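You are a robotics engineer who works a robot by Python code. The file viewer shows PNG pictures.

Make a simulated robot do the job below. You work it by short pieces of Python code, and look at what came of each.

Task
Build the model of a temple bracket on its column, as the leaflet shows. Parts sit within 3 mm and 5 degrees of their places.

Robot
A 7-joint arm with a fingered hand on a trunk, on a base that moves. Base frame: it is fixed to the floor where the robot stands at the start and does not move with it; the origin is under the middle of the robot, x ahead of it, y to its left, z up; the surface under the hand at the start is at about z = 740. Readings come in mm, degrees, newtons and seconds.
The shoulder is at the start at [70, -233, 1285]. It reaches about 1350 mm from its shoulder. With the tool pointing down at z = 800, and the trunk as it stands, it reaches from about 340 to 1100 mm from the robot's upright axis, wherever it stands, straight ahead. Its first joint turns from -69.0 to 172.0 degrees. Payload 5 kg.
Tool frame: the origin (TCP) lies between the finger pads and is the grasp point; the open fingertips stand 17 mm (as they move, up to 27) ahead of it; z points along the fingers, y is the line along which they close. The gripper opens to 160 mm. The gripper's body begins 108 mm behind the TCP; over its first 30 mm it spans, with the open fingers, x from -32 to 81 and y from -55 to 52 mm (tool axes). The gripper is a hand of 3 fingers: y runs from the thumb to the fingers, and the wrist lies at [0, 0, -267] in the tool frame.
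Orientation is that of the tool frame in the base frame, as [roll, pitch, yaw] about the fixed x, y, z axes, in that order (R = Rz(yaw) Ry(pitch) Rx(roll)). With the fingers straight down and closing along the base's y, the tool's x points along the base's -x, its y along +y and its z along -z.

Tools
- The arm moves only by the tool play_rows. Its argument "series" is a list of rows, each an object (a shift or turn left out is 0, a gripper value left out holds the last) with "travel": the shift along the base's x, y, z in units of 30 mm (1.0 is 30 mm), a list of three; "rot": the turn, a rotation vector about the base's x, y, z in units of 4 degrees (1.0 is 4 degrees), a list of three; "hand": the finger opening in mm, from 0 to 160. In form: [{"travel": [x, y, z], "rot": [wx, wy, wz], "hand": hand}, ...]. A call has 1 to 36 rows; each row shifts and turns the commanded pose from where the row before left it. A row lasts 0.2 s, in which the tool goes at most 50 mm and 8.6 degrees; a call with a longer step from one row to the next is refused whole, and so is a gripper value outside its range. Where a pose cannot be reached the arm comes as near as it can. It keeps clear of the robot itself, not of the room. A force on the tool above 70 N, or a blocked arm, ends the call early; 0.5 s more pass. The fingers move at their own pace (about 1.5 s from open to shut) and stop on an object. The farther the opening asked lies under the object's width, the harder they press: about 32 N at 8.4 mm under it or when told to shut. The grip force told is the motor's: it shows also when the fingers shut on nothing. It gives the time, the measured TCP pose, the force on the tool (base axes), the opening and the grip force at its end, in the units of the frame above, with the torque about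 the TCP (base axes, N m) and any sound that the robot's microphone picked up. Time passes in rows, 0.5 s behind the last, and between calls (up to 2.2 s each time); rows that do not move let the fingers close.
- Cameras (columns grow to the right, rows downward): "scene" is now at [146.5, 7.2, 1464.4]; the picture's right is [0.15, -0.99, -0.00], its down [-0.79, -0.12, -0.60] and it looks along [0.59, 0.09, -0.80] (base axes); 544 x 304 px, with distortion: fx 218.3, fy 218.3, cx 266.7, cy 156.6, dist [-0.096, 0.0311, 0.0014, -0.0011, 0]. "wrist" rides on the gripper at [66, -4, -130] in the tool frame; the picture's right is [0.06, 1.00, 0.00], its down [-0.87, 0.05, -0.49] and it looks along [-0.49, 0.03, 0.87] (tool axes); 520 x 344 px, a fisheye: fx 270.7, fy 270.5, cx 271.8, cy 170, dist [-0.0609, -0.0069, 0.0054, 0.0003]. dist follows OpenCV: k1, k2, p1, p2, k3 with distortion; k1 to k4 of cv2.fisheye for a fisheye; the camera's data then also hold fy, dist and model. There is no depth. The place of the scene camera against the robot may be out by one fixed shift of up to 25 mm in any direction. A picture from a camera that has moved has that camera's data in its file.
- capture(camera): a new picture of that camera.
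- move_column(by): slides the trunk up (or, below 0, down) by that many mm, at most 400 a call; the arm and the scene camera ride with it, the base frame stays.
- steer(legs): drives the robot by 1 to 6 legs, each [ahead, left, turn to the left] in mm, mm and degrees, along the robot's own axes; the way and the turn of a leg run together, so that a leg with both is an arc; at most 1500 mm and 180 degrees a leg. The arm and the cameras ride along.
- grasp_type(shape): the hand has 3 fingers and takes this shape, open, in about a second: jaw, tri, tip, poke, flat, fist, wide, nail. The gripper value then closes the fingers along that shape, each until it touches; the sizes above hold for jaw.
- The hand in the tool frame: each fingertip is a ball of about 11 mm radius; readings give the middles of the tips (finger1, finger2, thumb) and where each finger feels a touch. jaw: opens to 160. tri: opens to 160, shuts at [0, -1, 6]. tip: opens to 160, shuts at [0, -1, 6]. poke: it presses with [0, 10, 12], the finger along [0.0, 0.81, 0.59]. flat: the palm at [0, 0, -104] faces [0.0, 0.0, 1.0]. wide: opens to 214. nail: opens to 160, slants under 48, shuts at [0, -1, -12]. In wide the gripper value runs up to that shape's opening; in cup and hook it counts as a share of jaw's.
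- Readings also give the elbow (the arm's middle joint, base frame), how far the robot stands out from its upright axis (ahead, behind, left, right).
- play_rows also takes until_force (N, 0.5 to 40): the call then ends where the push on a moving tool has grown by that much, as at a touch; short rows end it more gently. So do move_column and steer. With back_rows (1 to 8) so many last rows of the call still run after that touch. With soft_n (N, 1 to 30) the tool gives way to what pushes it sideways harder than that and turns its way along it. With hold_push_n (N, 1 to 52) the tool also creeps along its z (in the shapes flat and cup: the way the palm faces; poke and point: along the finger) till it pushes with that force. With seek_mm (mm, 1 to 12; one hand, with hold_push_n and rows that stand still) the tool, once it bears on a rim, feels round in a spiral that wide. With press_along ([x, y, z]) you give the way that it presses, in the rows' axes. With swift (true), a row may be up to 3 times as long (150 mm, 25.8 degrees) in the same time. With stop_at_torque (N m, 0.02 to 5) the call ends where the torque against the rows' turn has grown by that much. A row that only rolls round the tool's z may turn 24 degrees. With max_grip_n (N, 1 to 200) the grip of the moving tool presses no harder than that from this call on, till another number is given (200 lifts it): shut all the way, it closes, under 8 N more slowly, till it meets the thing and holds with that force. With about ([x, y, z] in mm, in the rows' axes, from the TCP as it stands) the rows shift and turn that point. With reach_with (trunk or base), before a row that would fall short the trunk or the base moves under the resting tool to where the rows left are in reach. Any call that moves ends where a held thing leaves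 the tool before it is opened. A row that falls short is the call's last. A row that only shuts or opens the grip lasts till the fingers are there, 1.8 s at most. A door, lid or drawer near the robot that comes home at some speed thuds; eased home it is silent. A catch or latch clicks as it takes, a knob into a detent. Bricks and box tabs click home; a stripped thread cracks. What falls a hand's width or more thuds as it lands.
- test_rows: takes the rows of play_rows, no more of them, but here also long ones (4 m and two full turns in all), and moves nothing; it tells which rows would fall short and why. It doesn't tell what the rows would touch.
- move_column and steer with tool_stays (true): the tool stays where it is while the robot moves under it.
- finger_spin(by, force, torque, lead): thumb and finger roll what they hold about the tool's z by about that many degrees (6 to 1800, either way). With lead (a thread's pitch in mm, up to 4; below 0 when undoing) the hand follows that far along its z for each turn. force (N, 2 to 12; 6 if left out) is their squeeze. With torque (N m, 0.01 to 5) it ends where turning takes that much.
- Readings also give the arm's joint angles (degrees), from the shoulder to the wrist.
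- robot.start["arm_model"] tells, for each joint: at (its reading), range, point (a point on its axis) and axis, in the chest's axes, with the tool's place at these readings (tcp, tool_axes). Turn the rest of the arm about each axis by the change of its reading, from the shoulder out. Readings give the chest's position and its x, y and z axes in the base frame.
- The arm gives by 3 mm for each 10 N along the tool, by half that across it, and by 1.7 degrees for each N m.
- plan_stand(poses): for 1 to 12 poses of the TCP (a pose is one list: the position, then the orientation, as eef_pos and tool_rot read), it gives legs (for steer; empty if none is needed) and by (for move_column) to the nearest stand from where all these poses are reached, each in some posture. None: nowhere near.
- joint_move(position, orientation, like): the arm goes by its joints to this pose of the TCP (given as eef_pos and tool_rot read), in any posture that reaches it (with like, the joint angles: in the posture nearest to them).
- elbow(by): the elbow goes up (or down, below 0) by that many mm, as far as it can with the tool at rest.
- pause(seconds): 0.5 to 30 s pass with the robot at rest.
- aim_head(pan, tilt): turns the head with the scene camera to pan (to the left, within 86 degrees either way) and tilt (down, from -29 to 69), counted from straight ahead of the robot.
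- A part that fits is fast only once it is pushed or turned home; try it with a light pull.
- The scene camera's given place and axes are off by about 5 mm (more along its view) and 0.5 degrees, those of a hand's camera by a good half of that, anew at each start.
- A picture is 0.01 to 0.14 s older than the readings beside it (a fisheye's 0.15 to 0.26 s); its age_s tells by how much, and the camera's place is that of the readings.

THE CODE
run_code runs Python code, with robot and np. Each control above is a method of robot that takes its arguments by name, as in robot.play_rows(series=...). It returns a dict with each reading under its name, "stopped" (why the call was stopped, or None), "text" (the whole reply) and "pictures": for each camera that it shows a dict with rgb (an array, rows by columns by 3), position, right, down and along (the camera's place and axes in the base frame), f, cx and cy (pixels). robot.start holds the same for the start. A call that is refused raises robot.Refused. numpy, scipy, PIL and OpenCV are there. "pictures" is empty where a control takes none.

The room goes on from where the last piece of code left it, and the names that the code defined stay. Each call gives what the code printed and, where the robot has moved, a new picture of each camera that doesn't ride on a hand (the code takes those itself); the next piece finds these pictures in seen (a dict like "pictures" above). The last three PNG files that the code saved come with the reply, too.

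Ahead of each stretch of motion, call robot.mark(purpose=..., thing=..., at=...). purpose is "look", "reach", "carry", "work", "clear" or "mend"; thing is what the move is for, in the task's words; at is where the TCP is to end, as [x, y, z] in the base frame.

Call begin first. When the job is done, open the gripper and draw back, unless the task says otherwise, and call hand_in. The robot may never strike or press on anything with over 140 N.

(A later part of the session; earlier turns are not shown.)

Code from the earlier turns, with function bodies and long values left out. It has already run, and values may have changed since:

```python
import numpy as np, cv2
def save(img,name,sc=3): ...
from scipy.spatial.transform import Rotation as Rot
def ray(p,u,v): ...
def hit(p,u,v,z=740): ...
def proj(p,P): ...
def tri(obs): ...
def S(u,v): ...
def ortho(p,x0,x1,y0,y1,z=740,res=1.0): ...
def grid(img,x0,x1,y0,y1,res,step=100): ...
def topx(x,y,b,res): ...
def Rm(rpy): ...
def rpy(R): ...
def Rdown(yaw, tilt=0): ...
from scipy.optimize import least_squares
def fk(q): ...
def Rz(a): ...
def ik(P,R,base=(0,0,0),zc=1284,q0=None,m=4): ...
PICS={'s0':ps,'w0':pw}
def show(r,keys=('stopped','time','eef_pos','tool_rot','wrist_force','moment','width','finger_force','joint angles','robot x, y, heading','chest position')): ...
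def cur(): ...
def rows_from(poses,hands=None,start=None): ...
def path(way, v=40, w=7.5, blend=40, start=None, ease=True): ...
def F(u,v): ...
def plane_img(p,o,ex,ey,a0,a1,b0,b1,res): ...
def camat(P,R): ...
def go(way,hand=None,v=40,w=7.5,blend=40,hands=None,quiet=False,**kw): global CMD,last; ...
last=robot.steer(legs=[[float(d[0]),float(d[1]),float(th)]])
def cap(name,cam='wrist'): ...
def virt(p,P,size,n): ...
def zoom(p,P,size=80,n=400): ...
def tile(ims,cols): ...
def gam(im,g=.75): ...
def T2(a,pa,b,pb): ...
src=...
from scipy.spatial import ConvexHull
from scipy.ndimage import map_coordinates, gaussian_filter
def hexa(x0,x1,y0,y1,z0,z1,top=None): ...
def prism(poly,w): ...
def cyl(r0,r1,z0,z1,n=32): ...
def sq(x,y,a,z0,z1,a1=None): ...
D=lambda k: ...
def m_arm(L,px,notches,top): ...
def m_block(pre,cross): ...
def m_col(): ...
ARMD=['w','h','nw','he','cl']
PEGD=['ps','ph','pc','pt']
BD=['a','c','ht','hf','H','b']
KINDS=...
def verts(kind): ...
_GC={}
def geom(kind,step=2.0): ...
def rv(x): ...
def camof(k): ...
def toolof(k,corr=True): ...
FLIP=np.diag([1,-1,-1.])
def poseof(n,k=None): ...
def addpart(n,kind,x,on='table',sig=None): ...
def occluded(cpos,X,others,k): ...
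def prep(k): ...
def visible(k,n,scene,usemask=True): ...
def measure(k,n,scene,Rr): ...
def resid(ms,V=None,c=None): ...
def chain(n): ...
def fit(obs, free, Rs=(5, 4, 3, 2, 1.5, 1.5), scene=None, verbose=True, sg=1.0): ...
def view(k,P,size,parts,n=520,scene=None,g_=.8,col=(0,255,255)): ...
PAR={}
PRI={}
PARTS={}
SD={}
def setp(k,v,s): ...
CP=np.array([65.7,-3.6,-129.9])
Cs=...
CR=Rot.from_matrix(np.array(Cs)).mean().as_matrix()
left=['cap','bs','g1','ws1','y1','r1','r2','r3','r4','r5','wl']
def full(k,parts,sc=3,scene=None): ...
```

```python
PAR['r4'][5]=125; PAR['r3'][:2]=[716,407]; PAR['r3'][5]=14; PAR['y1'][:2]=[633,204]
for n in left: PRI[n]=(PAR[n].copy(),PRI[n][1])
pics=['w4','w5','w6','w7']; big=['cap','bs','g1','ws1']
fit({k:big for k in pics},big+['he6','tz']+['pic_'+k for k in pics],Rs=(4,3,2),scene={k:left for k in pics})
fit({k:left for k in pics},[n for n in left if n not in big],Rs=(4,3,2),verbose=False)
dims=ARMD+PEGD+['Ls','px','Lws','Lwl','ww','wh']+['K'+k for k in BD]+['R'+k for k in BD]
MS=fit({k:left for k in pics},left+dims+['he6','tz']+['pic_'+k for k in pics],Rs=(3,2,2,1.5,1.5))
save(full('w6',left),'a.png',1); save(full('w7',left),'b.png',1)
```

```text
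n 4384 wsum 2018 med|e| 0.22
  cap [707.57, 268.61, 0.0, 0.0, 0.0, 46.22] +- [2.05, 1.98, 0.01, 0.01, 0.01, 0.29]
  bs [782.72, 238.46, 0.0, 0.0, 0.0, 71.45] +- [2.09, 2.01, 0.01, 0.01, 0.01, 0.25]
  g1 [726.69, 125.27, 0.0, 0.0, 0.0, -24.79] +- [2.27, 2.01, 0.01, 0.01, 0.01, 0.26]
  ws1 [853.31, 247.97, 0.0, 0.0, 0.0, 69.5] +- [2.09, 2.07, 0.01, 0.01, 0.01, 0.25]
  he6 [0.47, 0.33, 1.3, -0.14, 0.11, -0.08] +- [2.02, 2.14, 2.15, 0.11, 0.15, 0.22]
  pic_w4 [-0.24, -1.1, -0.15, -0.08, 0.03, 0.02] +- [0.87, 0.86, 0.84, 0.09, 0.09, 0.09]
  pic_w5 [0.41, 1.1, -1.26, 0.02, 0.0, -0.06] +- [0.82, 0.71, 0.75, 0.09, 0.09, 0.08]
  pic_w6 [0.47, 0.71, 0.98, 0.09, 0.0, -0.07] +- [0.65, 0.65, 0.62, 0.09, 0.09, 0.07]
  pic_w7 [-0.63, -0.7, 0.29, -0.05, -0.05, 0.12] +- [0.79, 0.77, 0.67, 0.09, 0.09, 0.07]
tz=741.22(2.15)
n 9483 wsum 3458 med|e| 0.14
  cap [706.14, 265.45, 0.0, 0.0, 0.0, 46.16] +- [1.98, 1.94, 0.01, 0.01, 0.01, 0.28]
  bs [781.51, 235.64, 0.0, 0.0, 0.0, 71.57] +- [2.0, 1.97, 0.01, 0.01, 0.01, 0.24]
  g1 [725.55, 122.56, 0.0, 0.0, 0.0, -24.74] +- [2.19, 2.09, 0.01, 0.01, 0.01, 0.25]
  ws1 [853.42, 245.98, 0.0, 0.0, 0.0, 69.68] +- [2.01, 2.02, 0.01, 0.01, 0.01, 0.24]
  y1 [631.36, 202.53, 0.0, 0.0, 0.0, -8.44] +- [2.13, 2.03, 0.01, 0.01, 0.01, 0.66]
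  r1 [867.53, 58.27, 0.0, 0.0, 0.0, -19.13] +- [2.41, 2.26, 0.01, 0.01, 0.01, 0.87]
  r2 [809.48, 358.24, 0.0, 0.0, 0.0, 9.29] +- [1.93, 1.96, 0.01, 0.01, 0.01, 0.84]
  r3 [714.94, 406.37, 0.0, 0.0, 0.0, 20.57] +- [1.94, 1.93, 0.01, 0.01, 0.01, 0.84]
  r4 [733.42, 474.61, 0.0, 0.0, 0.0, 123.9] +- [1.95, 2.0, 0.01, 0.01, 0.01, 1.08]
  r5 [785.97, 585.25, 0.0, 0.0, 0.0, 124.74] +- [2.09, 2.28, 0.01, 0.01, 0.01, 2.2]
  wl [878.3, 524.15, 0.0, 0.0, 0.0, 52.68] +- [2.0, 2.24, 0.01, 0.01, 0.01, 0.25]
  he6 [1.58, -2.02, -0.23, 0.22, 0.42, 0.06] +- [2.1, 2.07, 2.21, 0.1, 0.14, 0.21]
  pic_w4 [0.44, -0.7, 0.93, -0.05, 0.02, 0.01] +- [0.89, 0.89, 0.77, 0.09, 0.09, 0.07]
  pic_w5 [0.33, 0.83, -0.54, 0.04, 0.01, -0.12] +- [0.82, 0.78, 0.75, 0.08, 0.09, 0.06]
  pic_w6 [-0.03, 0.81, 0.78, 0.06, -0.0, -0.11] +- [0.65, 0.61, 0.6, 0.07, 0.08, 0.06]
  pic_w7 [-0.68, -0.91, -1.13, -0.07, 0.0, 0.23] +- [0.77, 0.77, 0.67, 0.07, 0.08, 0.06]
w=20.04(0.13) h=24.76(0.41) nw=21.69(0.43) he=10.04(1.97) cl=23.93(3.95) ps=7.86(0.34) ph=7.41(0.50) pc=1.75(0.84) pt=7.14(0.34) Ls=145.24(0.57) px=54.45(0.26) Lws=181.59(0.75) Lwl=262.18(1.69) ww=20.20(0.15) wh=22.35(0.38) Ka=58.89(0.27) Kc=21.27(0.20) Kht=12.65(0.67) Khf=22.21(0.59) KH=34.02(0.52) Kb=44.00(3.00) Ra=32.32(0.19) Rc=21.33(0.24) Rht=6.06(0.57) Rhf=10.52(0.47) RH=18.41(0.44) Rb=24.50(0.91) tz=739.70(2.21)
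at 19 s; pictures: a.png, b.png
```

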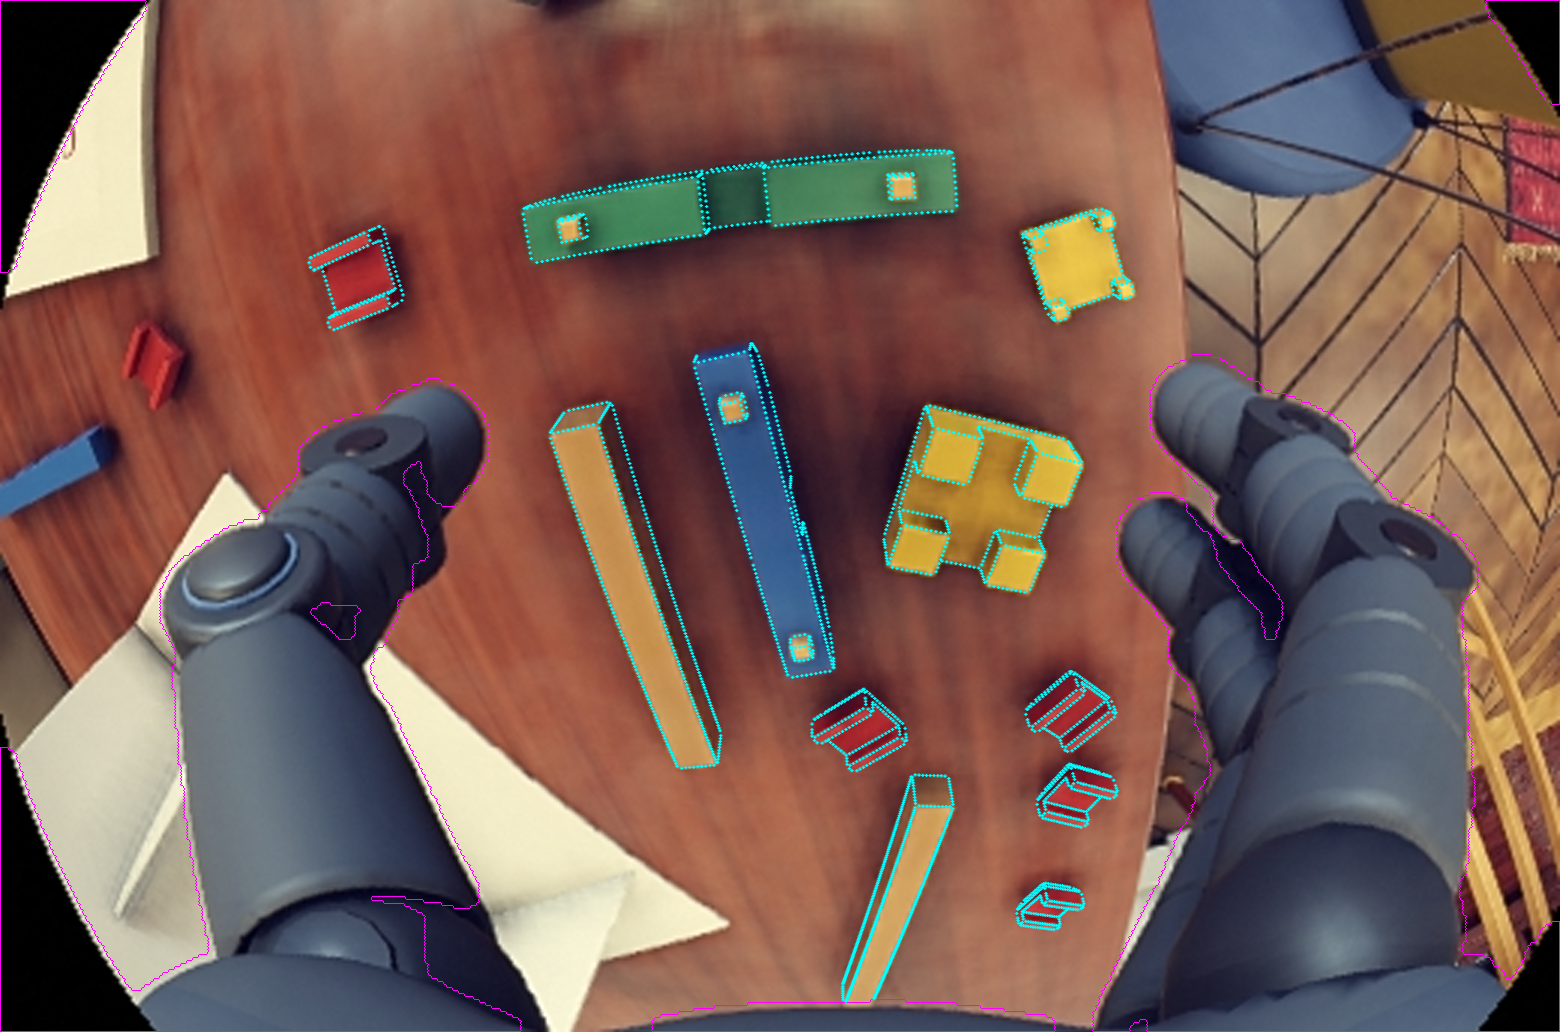

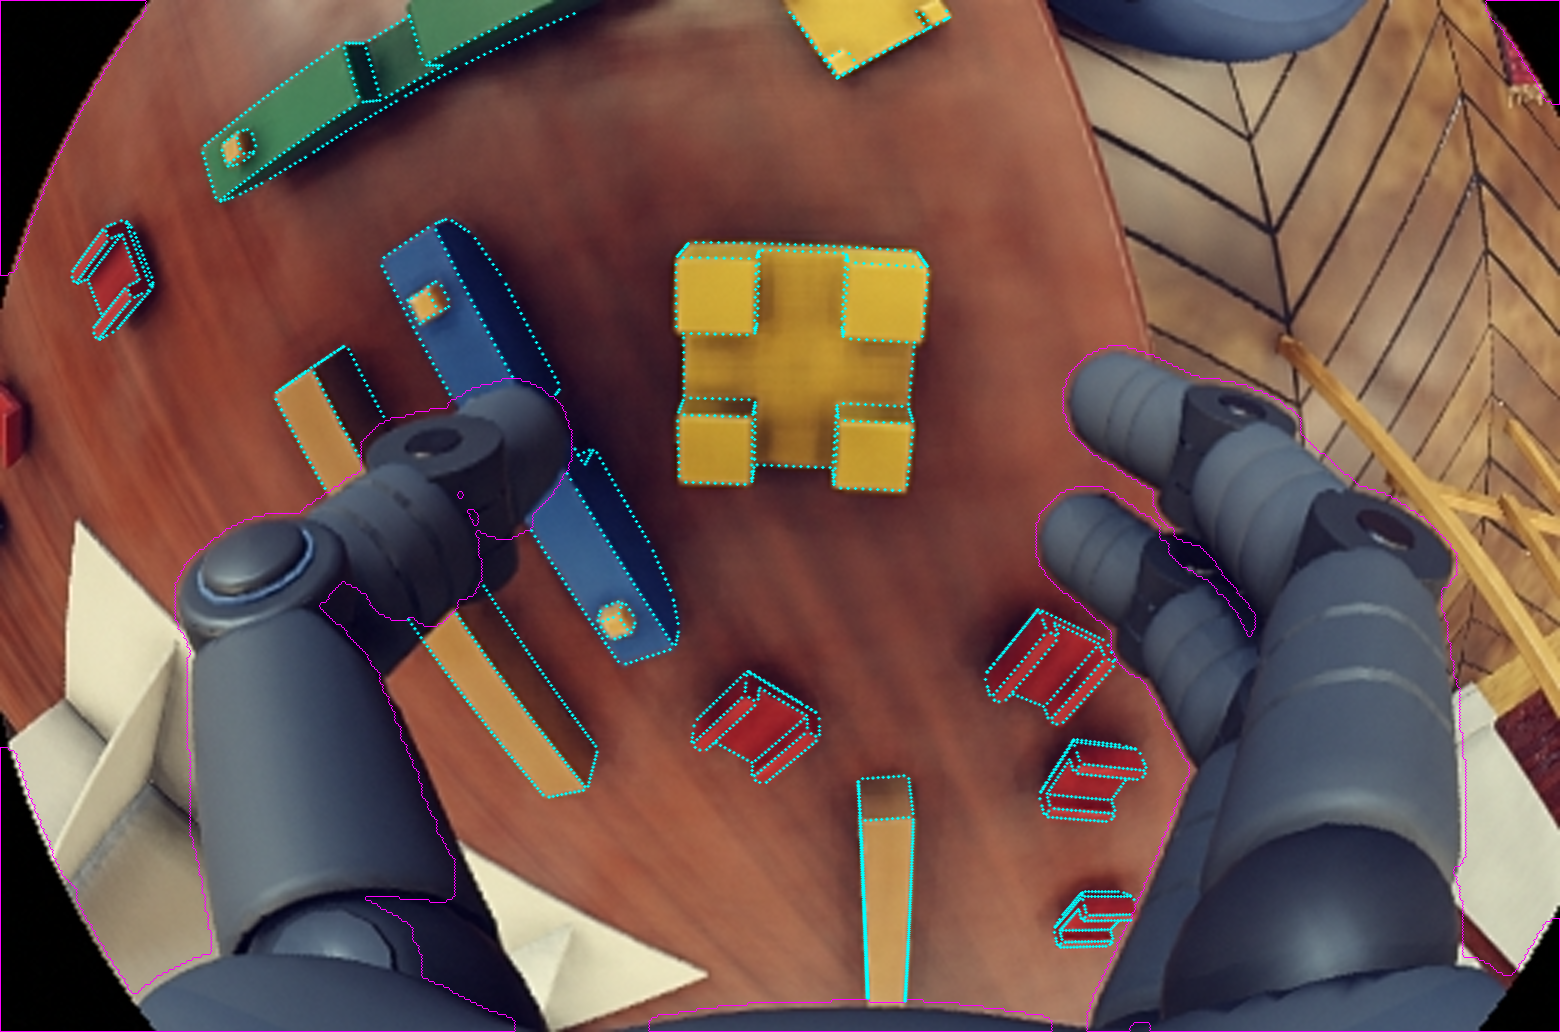

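```python
for k in ('w0','w1','w2','w3'): setp('pic_'+k,np.zeros(6),[1,1,1,.1,.1,.1])
c0=camof('w0')
def h0(u,v,z,k='w0'): return hit(camof(k),*S(u,v),z)
def two(n,kind,a,b,z,k='w0'):
    A,B=h0(*a,z,k),h0(*b,z,k); addpart(n,kind,[*(A+B)[:2]/2,0,0,0,np.degrees(np.arctan2(*(B-A)[1::-1]))]); print(n,PAR[n],np.linalg.norm(A-B))
two('g2','gs',(845,170),(742,352),771); two('g3','gs',(890,472),(1053,537),771); two('ws2','ws',(684,445),(608,672),762)
A=h0(607,352,771); B=h0(672,168,764); d=(A-B)[:2]; print(np.linalg.norm(d)); addpart('gl','gl',[*B[:2],0,0,0,np.degrees(np.arctan2(d[1],d[0]))]); print(PAR['gl'])
two('bl','bl',(1085,810),(955,930),764)
two('y2','yel',(535,440),(600,436),756); PAR['y2'][5]+=45
addpart('r6','red',[*h0(433,260,752,'w1')[:2],0,0,0,12])
for z in (760,765): print([h0(*a,z) for a in [(1118,98),(1340,222),(1025,372)]],[h0(*a,z,'w5') for a in [(759,180),(1100,158)]])
print(h0(1258,328,840))
for n,(u,v) in dict(r7=(1021,615),r8=(1123,673)).items(): print(n,hit(camof('s0'),*S(u,v),750))
addpart('col','col',[651,-39,0,0,0,-12.5])
right=['g2','g3','ws2','gl','bl','y2','r6','col']
save(full('w0',left+right),'a.png',1); save(full('w5',left+right),'b.png',1)
```

```text
g2 [ 663.6 -253.2    0.     0.     0.   -25. ] 108.5843012196521
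g3 [ 795.3 -141.2    0.     0.     0.    70.7] 109.24894853098601
ws2 [ 857.4 -335.8    0.     0.     0.   -18.2] 180.19086466711096
103.03432878133707
[ 617.4 -315.9    0.     0.     0.   -18.2]
bl [1172.7  -27.8    0.     0.     0.   -21.8] 203.29011070348224
y2 [ 773.3 -377.9    0.     0.     0.    95.8] 40.670600346963646
[array([555.5, -90.9, 760. ]), array([591.8,  70.8, 760. ]), array([ 716.2, -122.6,  760. ])] [array([749.9,  18.1, 760. ]), array([588.6,  53.2, 760. ])]
[array([555.8, -92.9, 765. ]), array([591.7,  66.9, 765. ]), array([ 714.6, -124.1,  765. ])] [array([749.4,  17.7, 765. ]), array([590.2,  52.4, 765. ])]
[653.1 -31.  840. ]
r7 [ 522.9 -199.6  750. ]
r8 [ 466.  -313.8  750. ]
at 19 s; pictures: a.png, b.png
```

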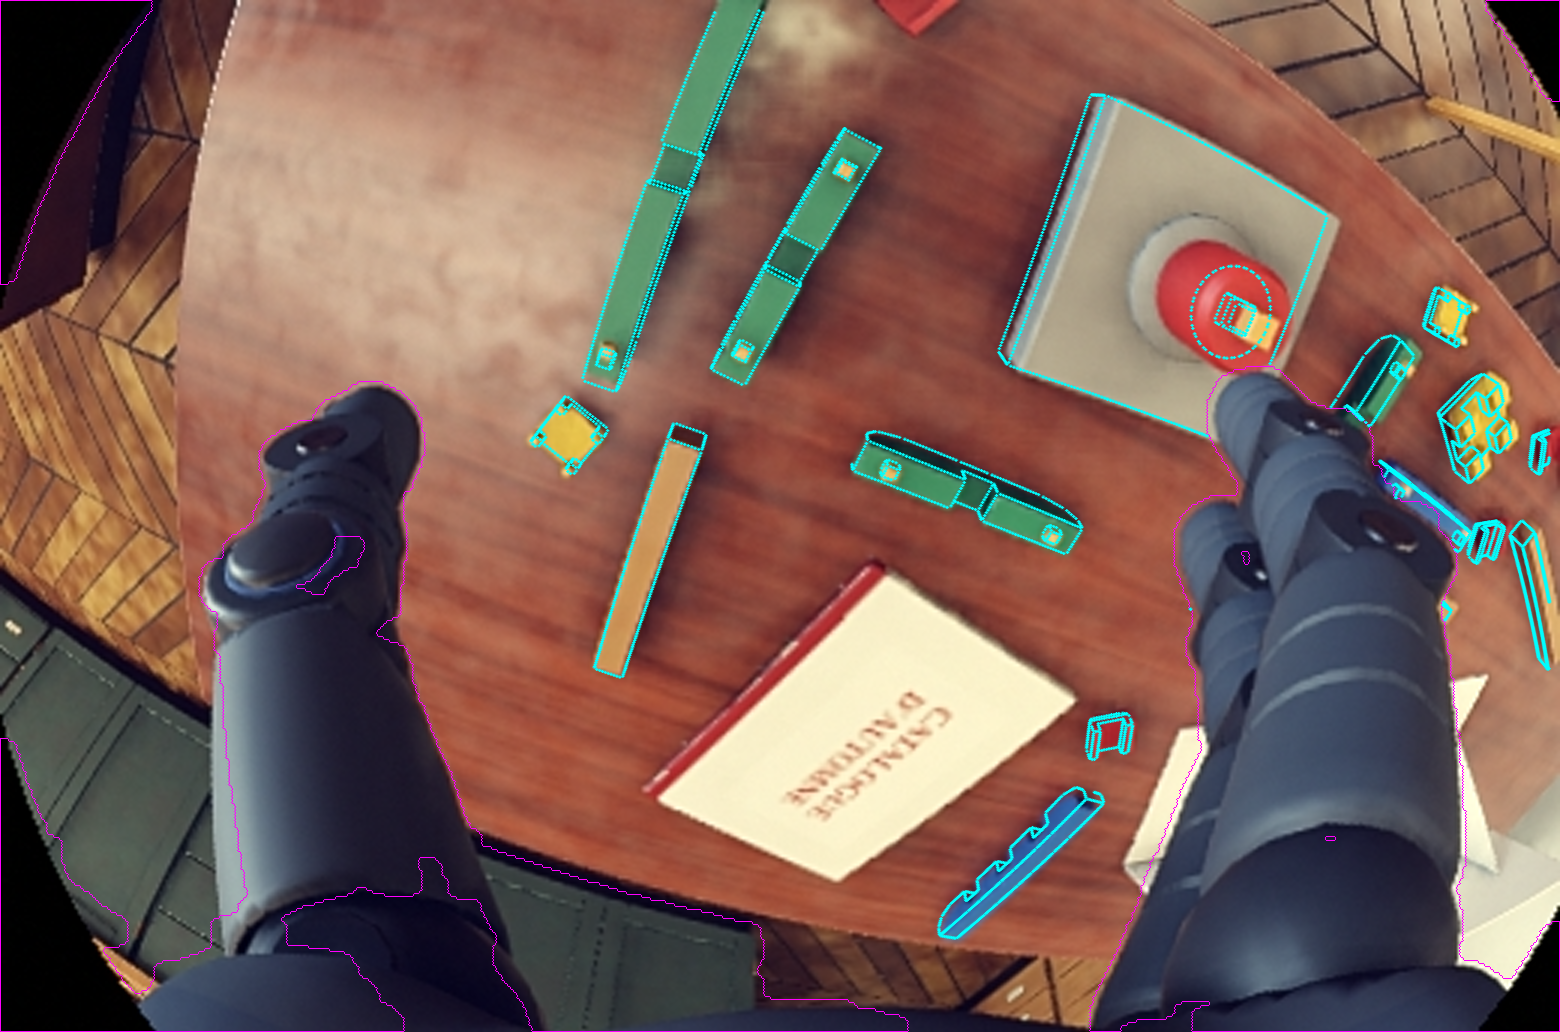

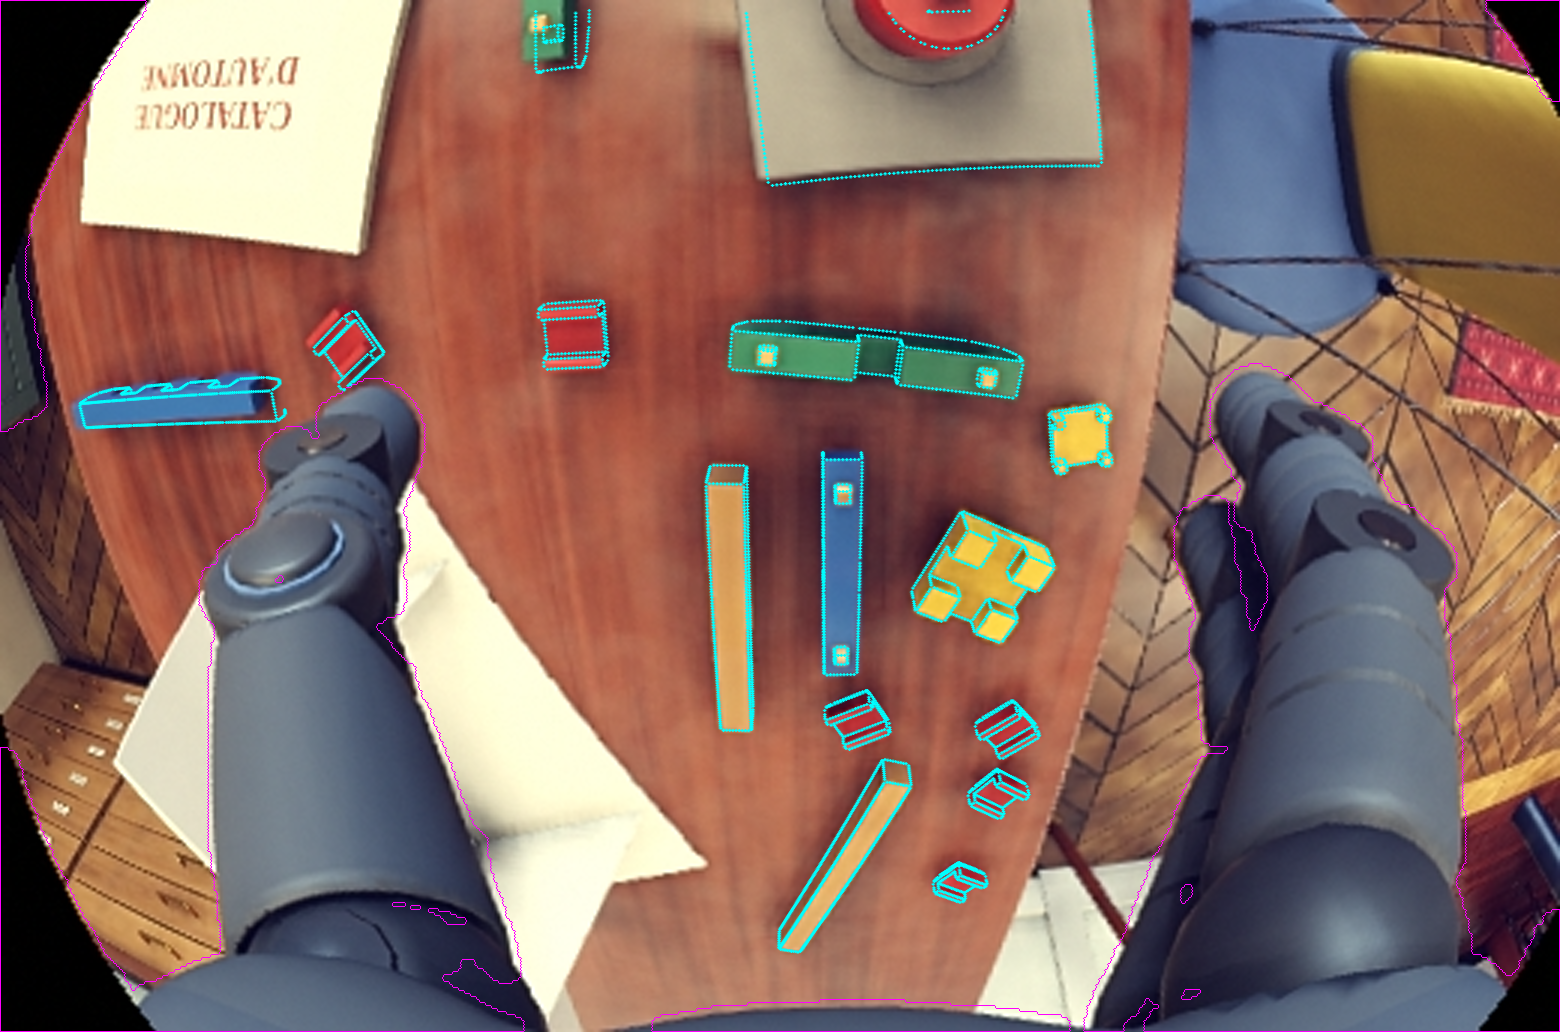

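```python
PAR['Lb'][0]=204; PAR['pxl'][0]=103; PAR['Ll'][0]=242; PAR['CH'][0]=92
for k in ('Lb','pxl','Ll','CH'): PRI[k]=(PAR[k].copy(),PRI[k][1])
PAR['col'][:2]=[653,-37]
# manual tie points for a coarse bundle
ties=[[('w0',1053,537),('w5',538,22)],[('w0',1407,370),('w5',988,378),('w6',902,187)],[('w0',1407,489),('w5',844,493),('w6',733,410),('w7',423,305)],
 [('w0',1076,698),('w5',360,254),('w1',383,194),('w6',148,260)],[('w0',838,880),('w5',81,221),('w1',217,490)],[('w0',1340,222),('w5',1100,158)],
 [('w4',1078,141),('w5',841,656),('w6',801,650),('w7',612,622)],[('w4',748,536),('w5',707,864),('w6',729,924),('w7',708,974)],[('w1',548,288),('w6',227,473),('w7',77,520),('w0',1180,729)],
 [('w1',1078,160),('w4',924,240),('w5',751,731),('w6',716,765),('w7',587,791)],[('w1',1058,185),('w4',885,231),('w5',722,731),('w6',677,768),('w7',545,797)],[('w1',1384,439),('w4',808,714),('w5',779,946)]]
allp=['w0','w1','w4','w5','w6','w7']
def fres(x,show_=False):
    PAR['he6']=x[:6].copy(); r=[x[:6]/PRI['he6'][1]]
    for i,k in enumerate(allp): PAR['pic_'+k]=x[6+6*i:12+6*i].copy(); r.append(x[6+6*i:12+6*i]/np.array([1,1,1,.1,.1,.1]))
    cams={k:camof(k) for k in allp}
    for t in ties:
        ob=[(cams[k],*S(u,v)) for k,u,v in t]; X,e=tri(ob); r+=[(proj(c,X)[0]-[u,v])/.4 for c,u,v in ob]
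        if show_: print(X,e)
    return np.concatenate(r)
s=least_squares(fres,np.zeros(6+36),loss='soft_l1'); fres(s.x,True); print(np.round(s.x.reshape(-1,6),2).tolist())
def tipsim(k):
    c=camof(k); P,R=toolof(k); im,v=zoom(c,P+R@[0,0,5],190,760); im=gam(im).copy()
    for t in PICS[k]['tips']:
        X=P+R@np.array(t); d=X-c['position']; L=np.linalg.norm(d); d/=L; a=np.cross(d,[1,0,0]); a/=np.linalg.norm(a); b_=np.cross(d,a)
        for th in np.arange(0,6.28,.15): cv2.circle(im,tuple(int(q*8) for q in proj(v,X+11.03*(a*np.cos(th)+b_*np.sin(th)))[0]),6,(0,255,255),-1,cv2.LINE_AA,3)
    return im
save(np.hstack([tipsim('w6'),tipsim('w7')]),'a.png',1); print(PICS['w6']['tips'],PICS['w7']['tips'])
```

```text
[820.7 -93.4 772.9] [array([-0.1,  0.1]), array([ 0.2, -0. ])]
[680.7 148.5 771.1] [array([ 0.2, -0.2]), array([-0.2,  0. ]), array([-0.4, -0. ])]
[768.  187.2 771.7] [array([-0.1,  0. ]), array([-0. ,  0.4]), array([ 0.1, -0.1]), array([-0. , -0.5])]
[971.9 -32.4 750.7] [array([0. , 0.2]), array([-0.1, -0.2]), array([ 0.2, -0.1]), array([ 0.2, -0. ])]
[1204.1 -191.3  751.9] [array([-0.1, -0.3]), array([0.2, 0.5]), array([-0.5,  0.2])]
[599.   54.6 776.2] [array([ 0., -0.]), array([-0., -0.])]
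[803.1 290.2 771.8] [array([-0. , -0.2]), array([-0.,  0.]), array([-0.1, -0. ]), array([0.3, 0.1])]
[987.2 498.4 745.5] [array([0.1, 0.1]), array([-0.1, -0.1]), array([0.1, 0.1]), array([0., 0.])]
[1016.9   78.6  743.8] [array([ 0. , -0.3]), array([-0.2, -0.4]), array([0.3, 0.4]), array([-0. ,  0.1])]
[879.7 337.2 766.2] [array([ 0.1, -0.3]), array([-0.1,  0.4]), array([ 0. , -0.1]), array([0. , 0.2]), array([-0.5, -0.4])]
[897.2 330.1 767. ] [array([-0.2,  0.3]), array([-0. , -0.3]), array([ 0. , -0.4]), array([0.6, 0.4]), array([0.1, 0.3])]
[967.4 618.7 768.2] [array([0.1, 0.2]), array([ 0. , -0.3]), array([0.1, 0. ])]
[[-1.13, -2.53, 0.01, -0.26, 0.11, 0.08], [0.23, -0.57, 0.36, -0.01, -0.02, -0.04], [-0.4, -0.34, 0.64, -0.02, -0.0, -0.09], [0.16, -2.67, -0.47, -0.16, -0.01, 0.03], [0.79, 0.65, -1.18, -0.01, 0.01, -0.01], [0.02, 0.62, 0.69, 0.12, -0.02, 0.03], [-0.86, 0.92, -0.27, 0.03, 0.01, 0.08]]
[[14.4, 74.5, 6.3], [-15.3, 75.4, 5.6], [0.3, -76.9, 5.1]] [[14.8, 59.8, 5.4], [-14.3, 59.2, 6.5], [0.2, -61.7, 4.5]]
at 19 s; pictures: a.png
```

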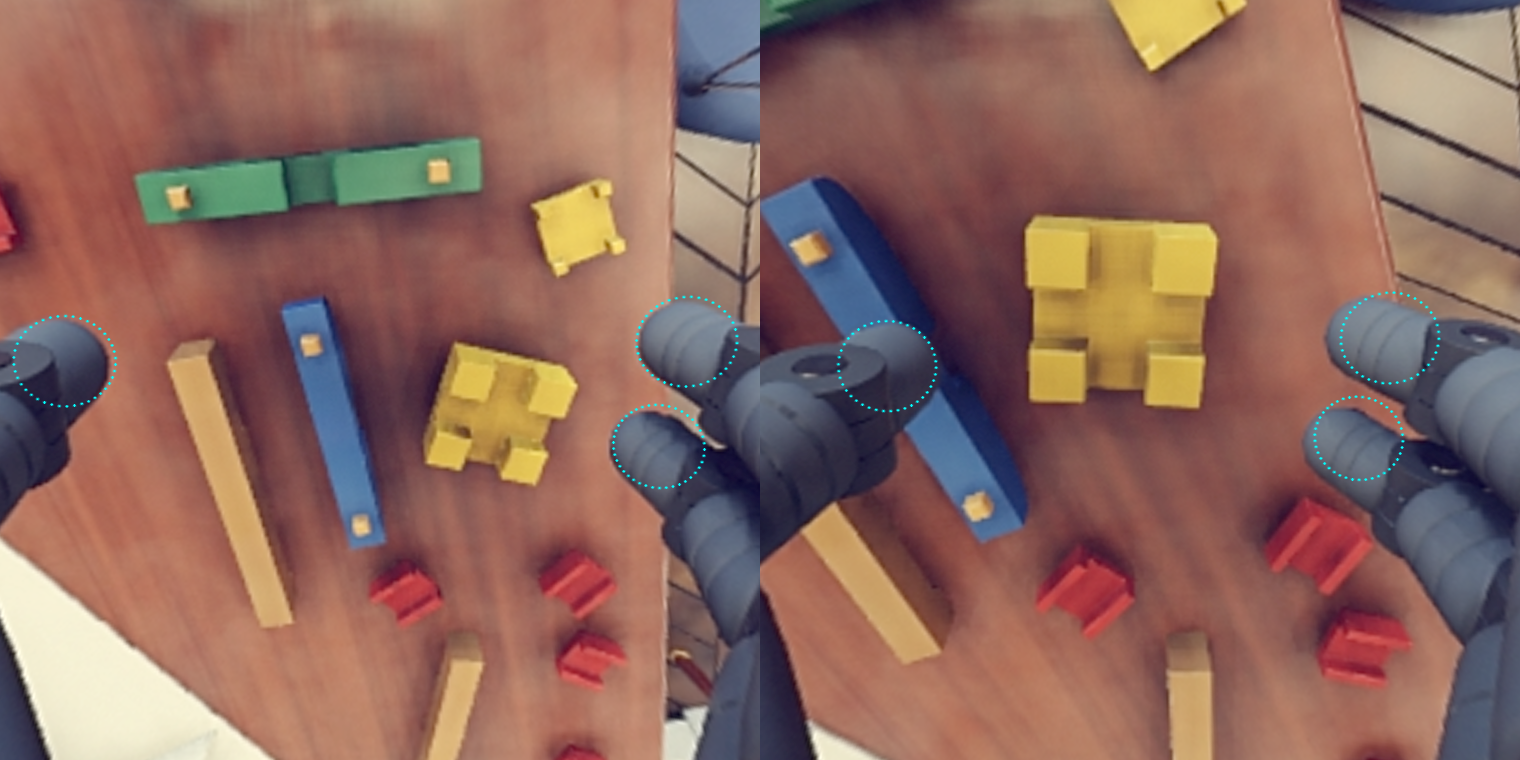

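```python
p=cap('w7b'); q=PICS['w7']; print(p['position']-q['position'],p['age_s'],q['age_s'],np.round(p['along']-q['along'],4).tolist())
a=p['rgb'].astype(float); b_=q['rgb'].astype(float); a*=b_.mean()/a.mean()
save(np.clip(128+3*(a-b_),0,255).astype(np.uint8),'a.png',2)
print([ (k,PICS[k]['age_s']) for k in PICS])
```

```text
[0. 0. 0.] 0.221 0.221 [0.0, 0.0, 0.0]
[('s0', 0.02), ('w0', 0.236), ('s1', 0.022), ('w1', 0.204), ('w2', 0.205), ('w3', 0.224), ('w4', 0.223), ('w5', 0.235), ('w6', 0.221), ('w7', 0.221), ('w7b', 0.221)]
at 19 s; pictures: a.png
```

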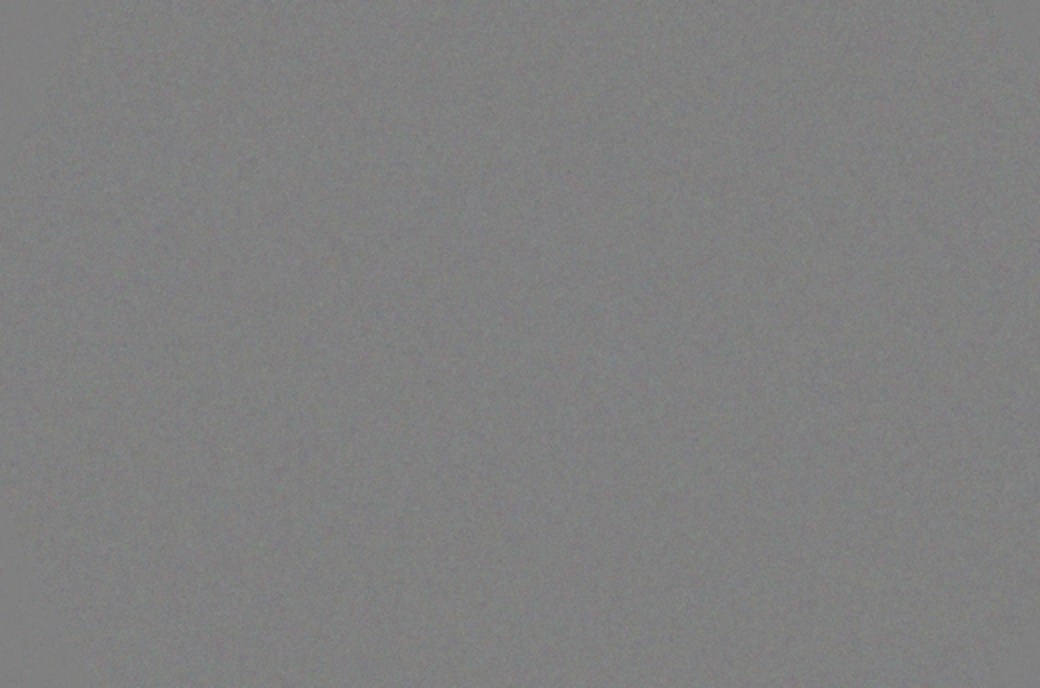

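```python
PICS['w7']['rgb']=((PICS['w7']['rgb'].astype(float)+PICS['w7b']['rgb'])/2).round().astype(np.uint8); PICS['w7'].pop('f3',None)
for k in allp: PRI['pic_'+k]=(np.zeros(6),np.array([1.5,1.5,1.5,.15,.15,.15]))
PRI['pic_w0']=(np.zeros(6),np.array([.7,.7,.7,.07,.07,.07]))
PAR['tz'][0]=741; PAR['Ph'][0]=30; PRI['Ph']=(np.array([30.]),np.array([5.]))
for n in left: PAR[n][:2]+=[2,2]
two('g2','gs',(845,170),(742,352),773); two('g3','gs',(890,472),(1053,537),773); two('ws2','ws',(684,445),(608,672),764)
A=h0(607,352,773); B=h0(672,168,766); d=(A-B)[:2]; addpart('gl','gl',[*B[:2],0,0,0,np.degrees(np.arctan2(d[1],d[0]))])
two('bl','bl',(1085,810),(955,930),766); two('y2','yel',(535,440),(600,436),758); PAR['y2'][5]+=45
addpart('r6','red',[*h0(433,260,753,'w1')[:2],0,0,0,12]); PAR['col'][:2]=[660,-40]
ALL=left+right
obs={k:ALL for k in allp}; obs['w0']=right+['cap','y1','g1']
fit(obs,ALL,Rs=(4,3,2),verbose=False)
dims+=['Ll','pxl','Lb','Pa','Ph']
fit(obs,ALL+dims+['he6','tz']+['pic_'+k for k in allp],Rs=(3,2,2,1.5,1.5))
save(full('w0',ALL),'a.png',1); save(full('w5',ALL),'b.png',1)
```

```text
g2 [ 670.  -256.2    0.     0.     0.   -25.2] 108.49672287592317
g3 [ 802.1 -144.8    0.     0.     0.    70.5] 109.10514236029292
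ws2 [ 864.6 -339.9    0.     0.     0.   -18.4] 181.93100200462635
bl [1184.3  -31.4    0.     0.     0.   -21.4] 207.0033553814093
y2 [ 779.8 -381.6    0.     0.     0.    95.7] 40.786538785417804
n 15356 wsum 5185 med|e| 0.14
  cap [708.96, 268.71, 0.0, 0.0, 0.0, 46.23] +- [1.26, 1.28, 0.01, 0.01, 0.01, 0.23]
  bs [784.0, 239.2, 0.0, 0.0, 0.0, 71.57] +- [1.31, 1.35, 0.01, 0.01, 0.01, 0.18]
  g1 [728.3, 126.74, 0.0, 0.0, 0.0, -24.69] +- [1.2, 1.22, 0.01, 0.01, 0.01, 0.2]
  ws1 [855.65, 249.57, 0.0, 0.0, 0.0, 69.63] +- [1.42, 1.48, 0.01, 0.01, 0.01, 0.18]
  y1 [634.8, 206.1, 0.0, 0.0, 0.0, -8.37] +- [1.17, 1.16, 0.01, 0.01, 0.01, 0.62]
  r1 [869.64, 62.91, 0.0, 0.0, 0.0, -19.01] +- [1.42, 1.45, 0.01, 0.01, 0.01, 0.8]
  r2 [811.78, 361.21, 0.0, 0.0, 0.0, 9.39] +- [1.5, 1.53, 0.01, 0.01, 0.01, 0.78]
  r3 [717.66, 408.89, 0.0, 0.0, 0.0, 20.7] +- [1.49, 1.49, 0.01, 0.01, 0.01, 0.83]
  r4 [736.0, 476.94, 0.0, 0.0, 0.0, 124.22] +- [1.61, 1.66, 0.01, 0.01, 0.01, 0.96]
  r5 [788.33, 587.49, 0.0, 0.0, 0.0, 124.97] +- [1.89, 2.06, 0.01, 0.01, 0.01, 1.93]
  wl [880.42, 526.84, 0.0, 0.0, 0.0, 52.74] +- [1.85, 2.02, 0.01, 0.01, 0.01, 0.18]
  g2 [669.34, -254.82, 0.0, 0.0, 0.0, -24.83] +- [1.44, 1.42, 0.01, 0.01, 0.01, 0.32]
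  g3 [801.52, -143.43, 0.0, 0.0, 0.0, 70.88] +- [1.43, 1.48, 0.01, 0.01, 0.01, 0.31]
  ws2 [861.74, -339.05, 0.0, 0.0, 0.0, -18.91] +- [1.85, 1.79, 0.01, 0.01, 0.01, 0.28]
  gl [622.32, -317.31, 0.0, 0.0, 0.0, -18.18] +- [1.6, 1.48, 0.01, 0.01, 0.01, 0.24]
  bl [1185.93, -30.48, 0.0, 0.0, 0.0, -20.47] +- [2.37, 2.17, 0.01, 0.01, 0.01, 0.3]
  y2 [779.24, -381.75, 0.0, 0.0, 0.0, 135.05] +- [1.83, 1.81, 0.01, 0.01, 0.01, 1.95]
  r6 [1005.36, 8.26, 0.0, 0.0, 0.0, 14.33] +- [1.72, 1.74, 0.01, 0.01, 0.01, 1.12]
  col [656.5, -38.2, 0.0, 0.0, 0.0, -12.61] +- [1.16, 1.17, 0.01, 0.01, 0.01, 0.21]
  he6 [-2.22, -2.26, 0.94, 0.04, 0.25, 0.06] +- [1.23, 1.24, 2.19, 0.08, 0.1, 0.14]
  pic_w0 [0.09, -0.23, -0.05, -0.04, -0.03, -0.04] +- [0.67, 0.67, 0.59, 0.06, 0.06, 0.06]
  pic_w1 [-0.34, -0.54, -0.17, 0.01, 0.0, -0.17] +- [1.17, 1.13, 0.72, 0.09, 0.12, 0.07]
  pic_w4 [0.58, -1.71, 1.75, -0.13, 0.06, 0.08] +- [1.12, 1.13, 0.9, 0.12, 0.12, 0.08]
  pic_w5 [0.6, 1.52, -1.82, 0.07, 0.08, -0.06] +- [0.99, 0.94, 0.69, 0.09, 0.1, 0.06]
  pic_w6 [-0.3, 1.83, 0.85, 0.03, 0.02, -0.02] +- [0.8, 0.76, 0.7, 0.08, 0.1, 0.06]
  pic_w7 [-0.97, -0.2, -0.61, -0.03, 0.07, 0.38] +- [0.86, 0.85, 0.74, 0.08, 0.1, 0.07]
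w=20.01(0.11) h=24.34(0.34) nw=21.79(0.37) he=10.05(1.96) cl=23.89(3.93) ps=7.65(0.36) ph=6.99(0.45) pc=2.00(1.00) pt=7.36(0.29) Ls=144.47(0.45) px=54.19(0.21) Lws=180.76(0.60) Lwl=261.41(1.47) ww=20.11(0.13) wh=22.01(0.32) Ka=58.56(0.23) Kc=21.14(0.19) Kht=12.46(0.63) Khf=21.84(0.54) KH=33.54(0.45) Kb=43.72(2.87) Ra=32.11(0.16) Rc=21.34(0.21) Rht=5.96(0.51) Rhf=10.29(0.40) RH=18.11(0.37) Rb=24.52(0.85) Ll=241.72(2.13) pxl=103.14(1.30) Lb=221.47(2.39) Pa=159.67(0.47) Ph=32.00(0.71) tz=740.90(2.19)
at 19 s; pictures: a.png, b.png
```

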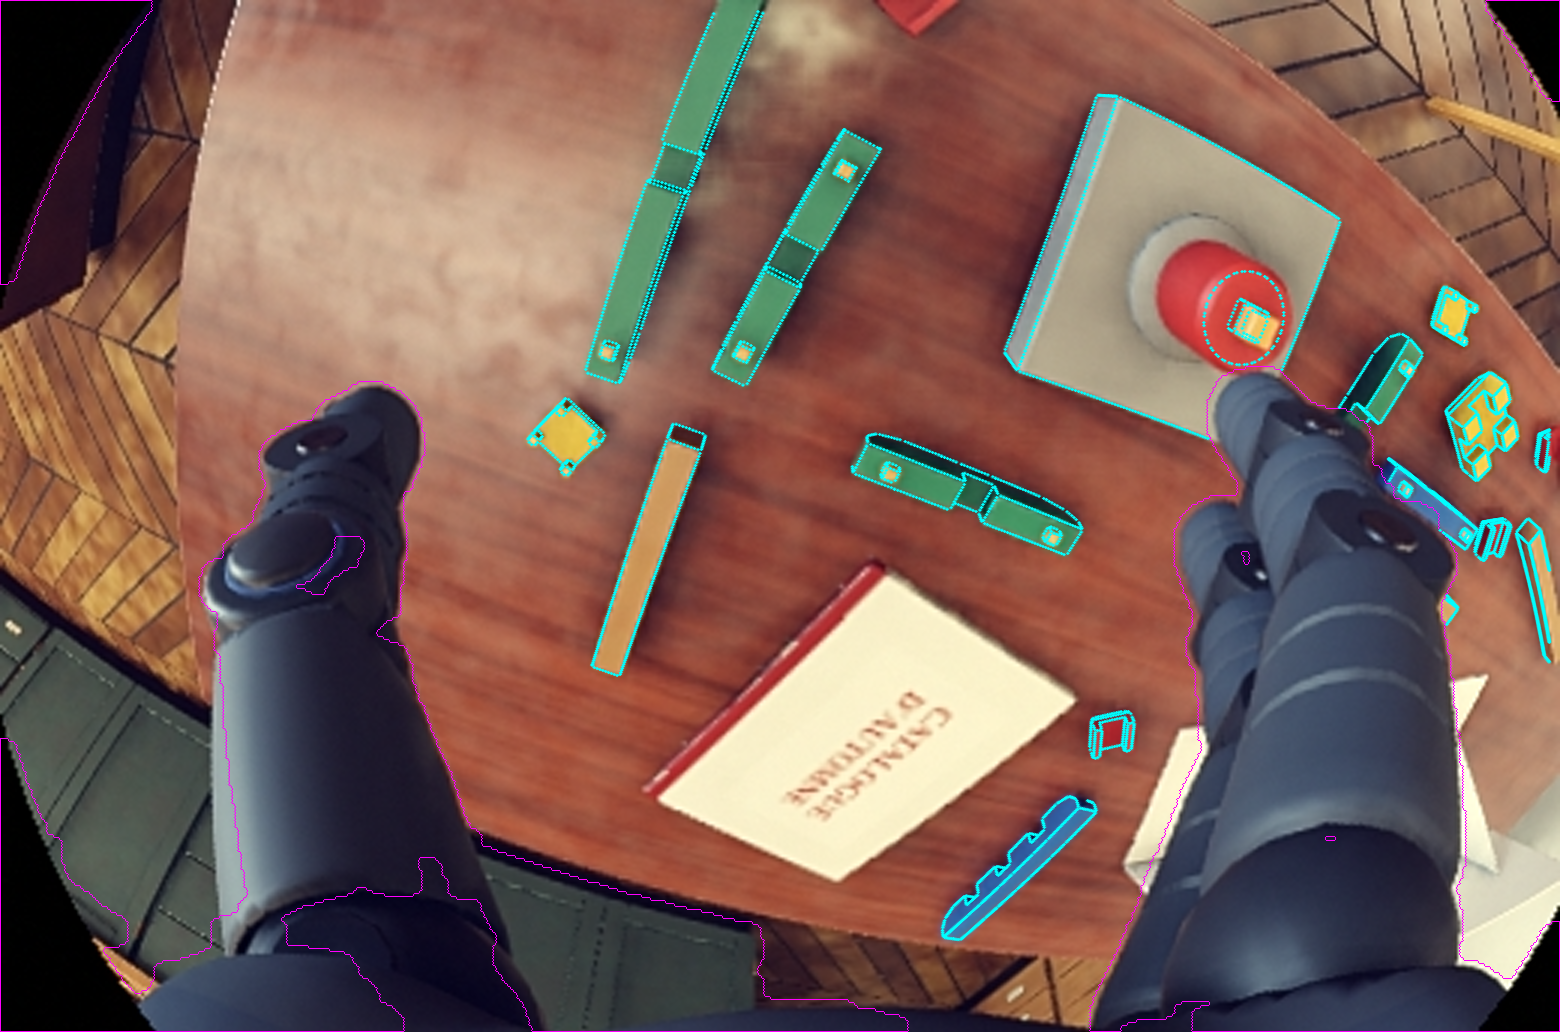

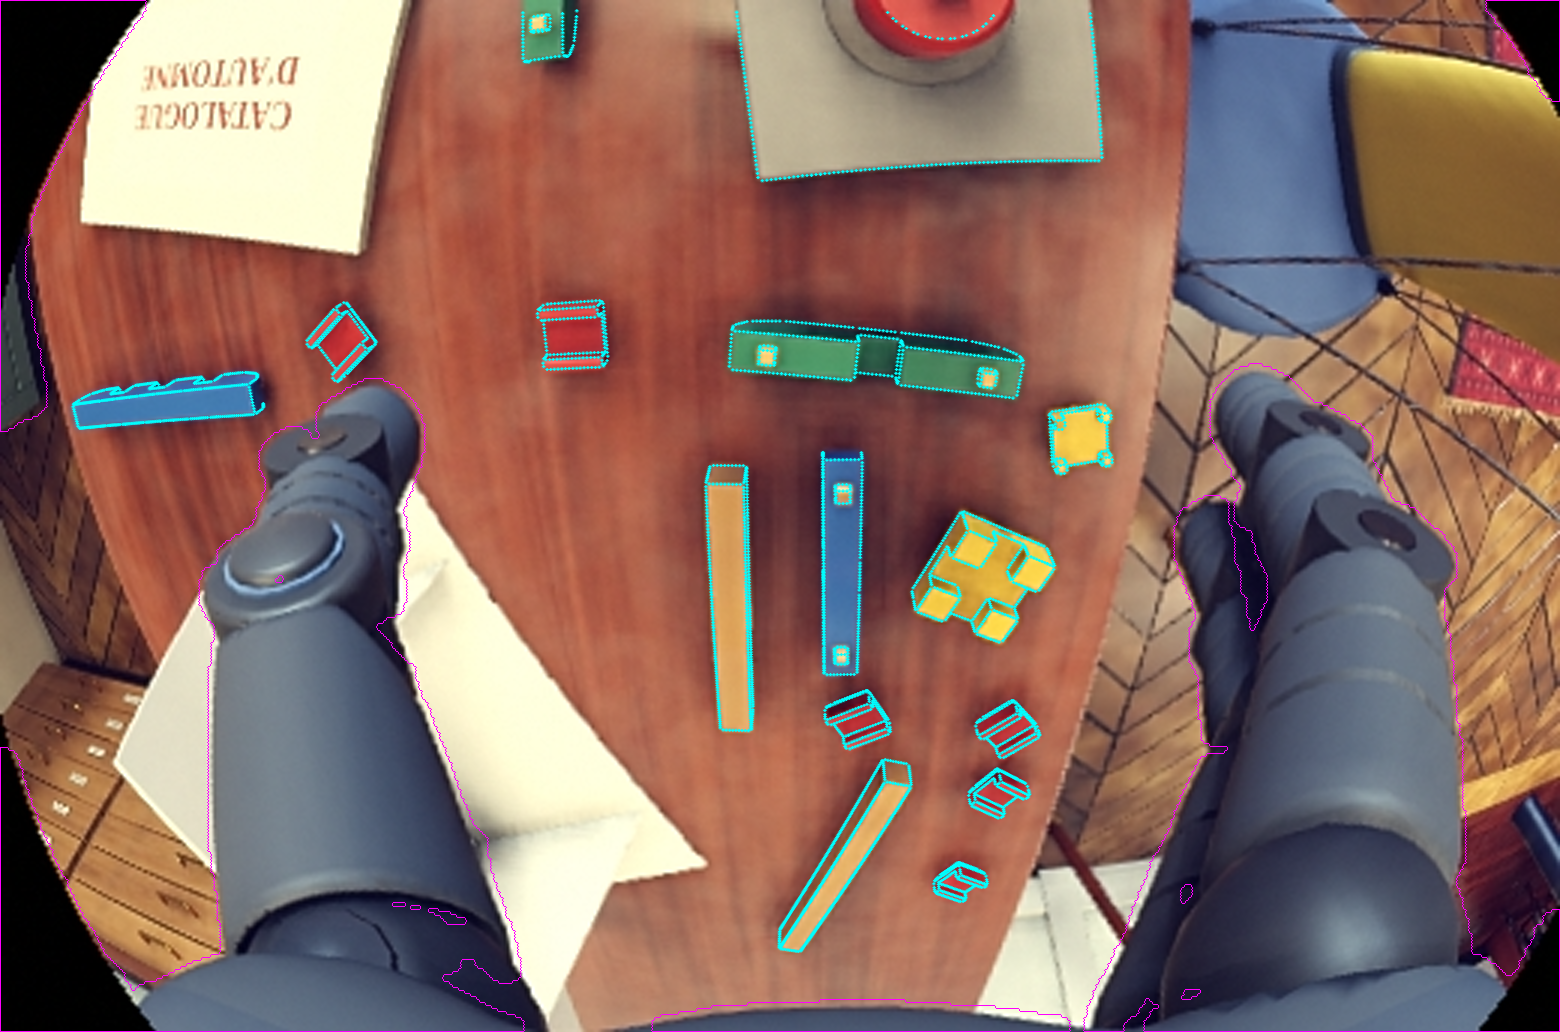

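```python
def cap(name,cam='wrist',n=4):
    ps_=[robot.capture(camera=cam)['pictures'][cam] for _ in range(n+1)]; p=ps_[-1]
    p['rgb']=np.mean([a['rgb'].astype(float) for a in ps_[1:]],0).round().astype(np.uint8)
    p['eef']=(np.array(last['eef_pos'],float),Rm(last['tool_rot'])); p['tips']=last['fingertips']; p['q']=last['joint angles']; PICS[name]=p
    setp('pic_'+name,np.zeros(6),[.7,.7,.7,.07,.07,.07]); return p
def cur():
    PICS['_']=robot.capture(camera='wrist')['pictures']['wrist']; return toolof('_',False)
def yawof(R): return np.degrees(np.arctan2(R[1,0],R[0,0]))%360
def brief(r,CMD=None):
    p,R=cur()
    s=f"t={r['time']} stop={r['stopped']} tcp={np.round(p,1)} (read {r['eef_pos']}) yaw={yawof(R):.2f} tilt={np.round(np.degrees(R[:2,2]),2).tolist()} F={r['wrist_force']} M={r['moment']} w={r['width']} grip={r['finger_force']}"
    if CMD is not None: s+=f" err={np.round(p-CMD[0],1)} {np.round(np.degrees(Rot.from_matrix(R@CMD[1].T).as_rotvec()),2).tolist()}"
    print(s)
    for l in r['text'].split('\n'):
        if not any(l.startswith(k) for k in ('time','eef_pos','tool_rot','wrist_force','moment','width','finger_force','shape','fingertips','joint','elbow','trunk','robot x','stands','chest','head')): print('  >',l)
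def go(way,hand=None,v=40,w=7.5,blend=40,hand_at=0,settle=1,ease=True,**kw):
    global last,CMD
    st=cur(); poses=path(way,v,w,blend,st,ease); poses+=[poses[-1]]*settle; n=len(poses)
    hands=[None]*n
    if hand is not None: hands[min(n-1,hand_at)]=hand
    rows=rows_from(poses,hands,st)
    for i in range(0,n,36):
        last=robot.play_rows(series=rows[i:i+36],**kw)
        if last['stopped']: break
    CMD=poses[-1]; brief(last,CMD); return last
def grip(hand,force=None,extra=0,**kw):
    global last
    if force: kw['max_grip_n']=force
    last=robot.play_rows(series=[{'hand':hand}]+[{}]*extra,**kw); brief(last); print('  tips',last['fingertips']); return last
def mark(purpose,thing,at): robot.mark(purpose=purpose,thing=thing,at=[round(float(x),1) for x in at])
G=np.array([709,268.7,766.]); mark('reach','capital block (step 2)',G)
go([(G,Rdown(226.2))],hand=84,v=25)
cap('c0'); fit({'c0':['cap','bs','r2','r3','ws1']},['pic_c0'])
save(np.hstack([tipsim('c0'),view('c0','cap',110,['cap'],760)]),'a.png',1)
```

```text
t=20.4 stop=None tcp=[710.2 268.1 765.4] (read [709.6, 267.0, 766.6]) yaw=226.49 tilt=[-0.01, -0.27] F=[-0.3, 0.2, -0.9] M=[0.01, -0.01, 0.03] w=83.0 grip=0.1 err=[ 1.2 -0.6 -0.6] [-0.27, 0.01, 0.29]
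n 1067 wsum 707 med|e| 0.23
  pic_c0 [-2.76, 0.48, -0.5, 0.05, 0.08, -0.13] +- [0.13, 0.13, 0.15, 0.04, 0.05, 0.03]
at 20 s; pictures: scene, a.png
```

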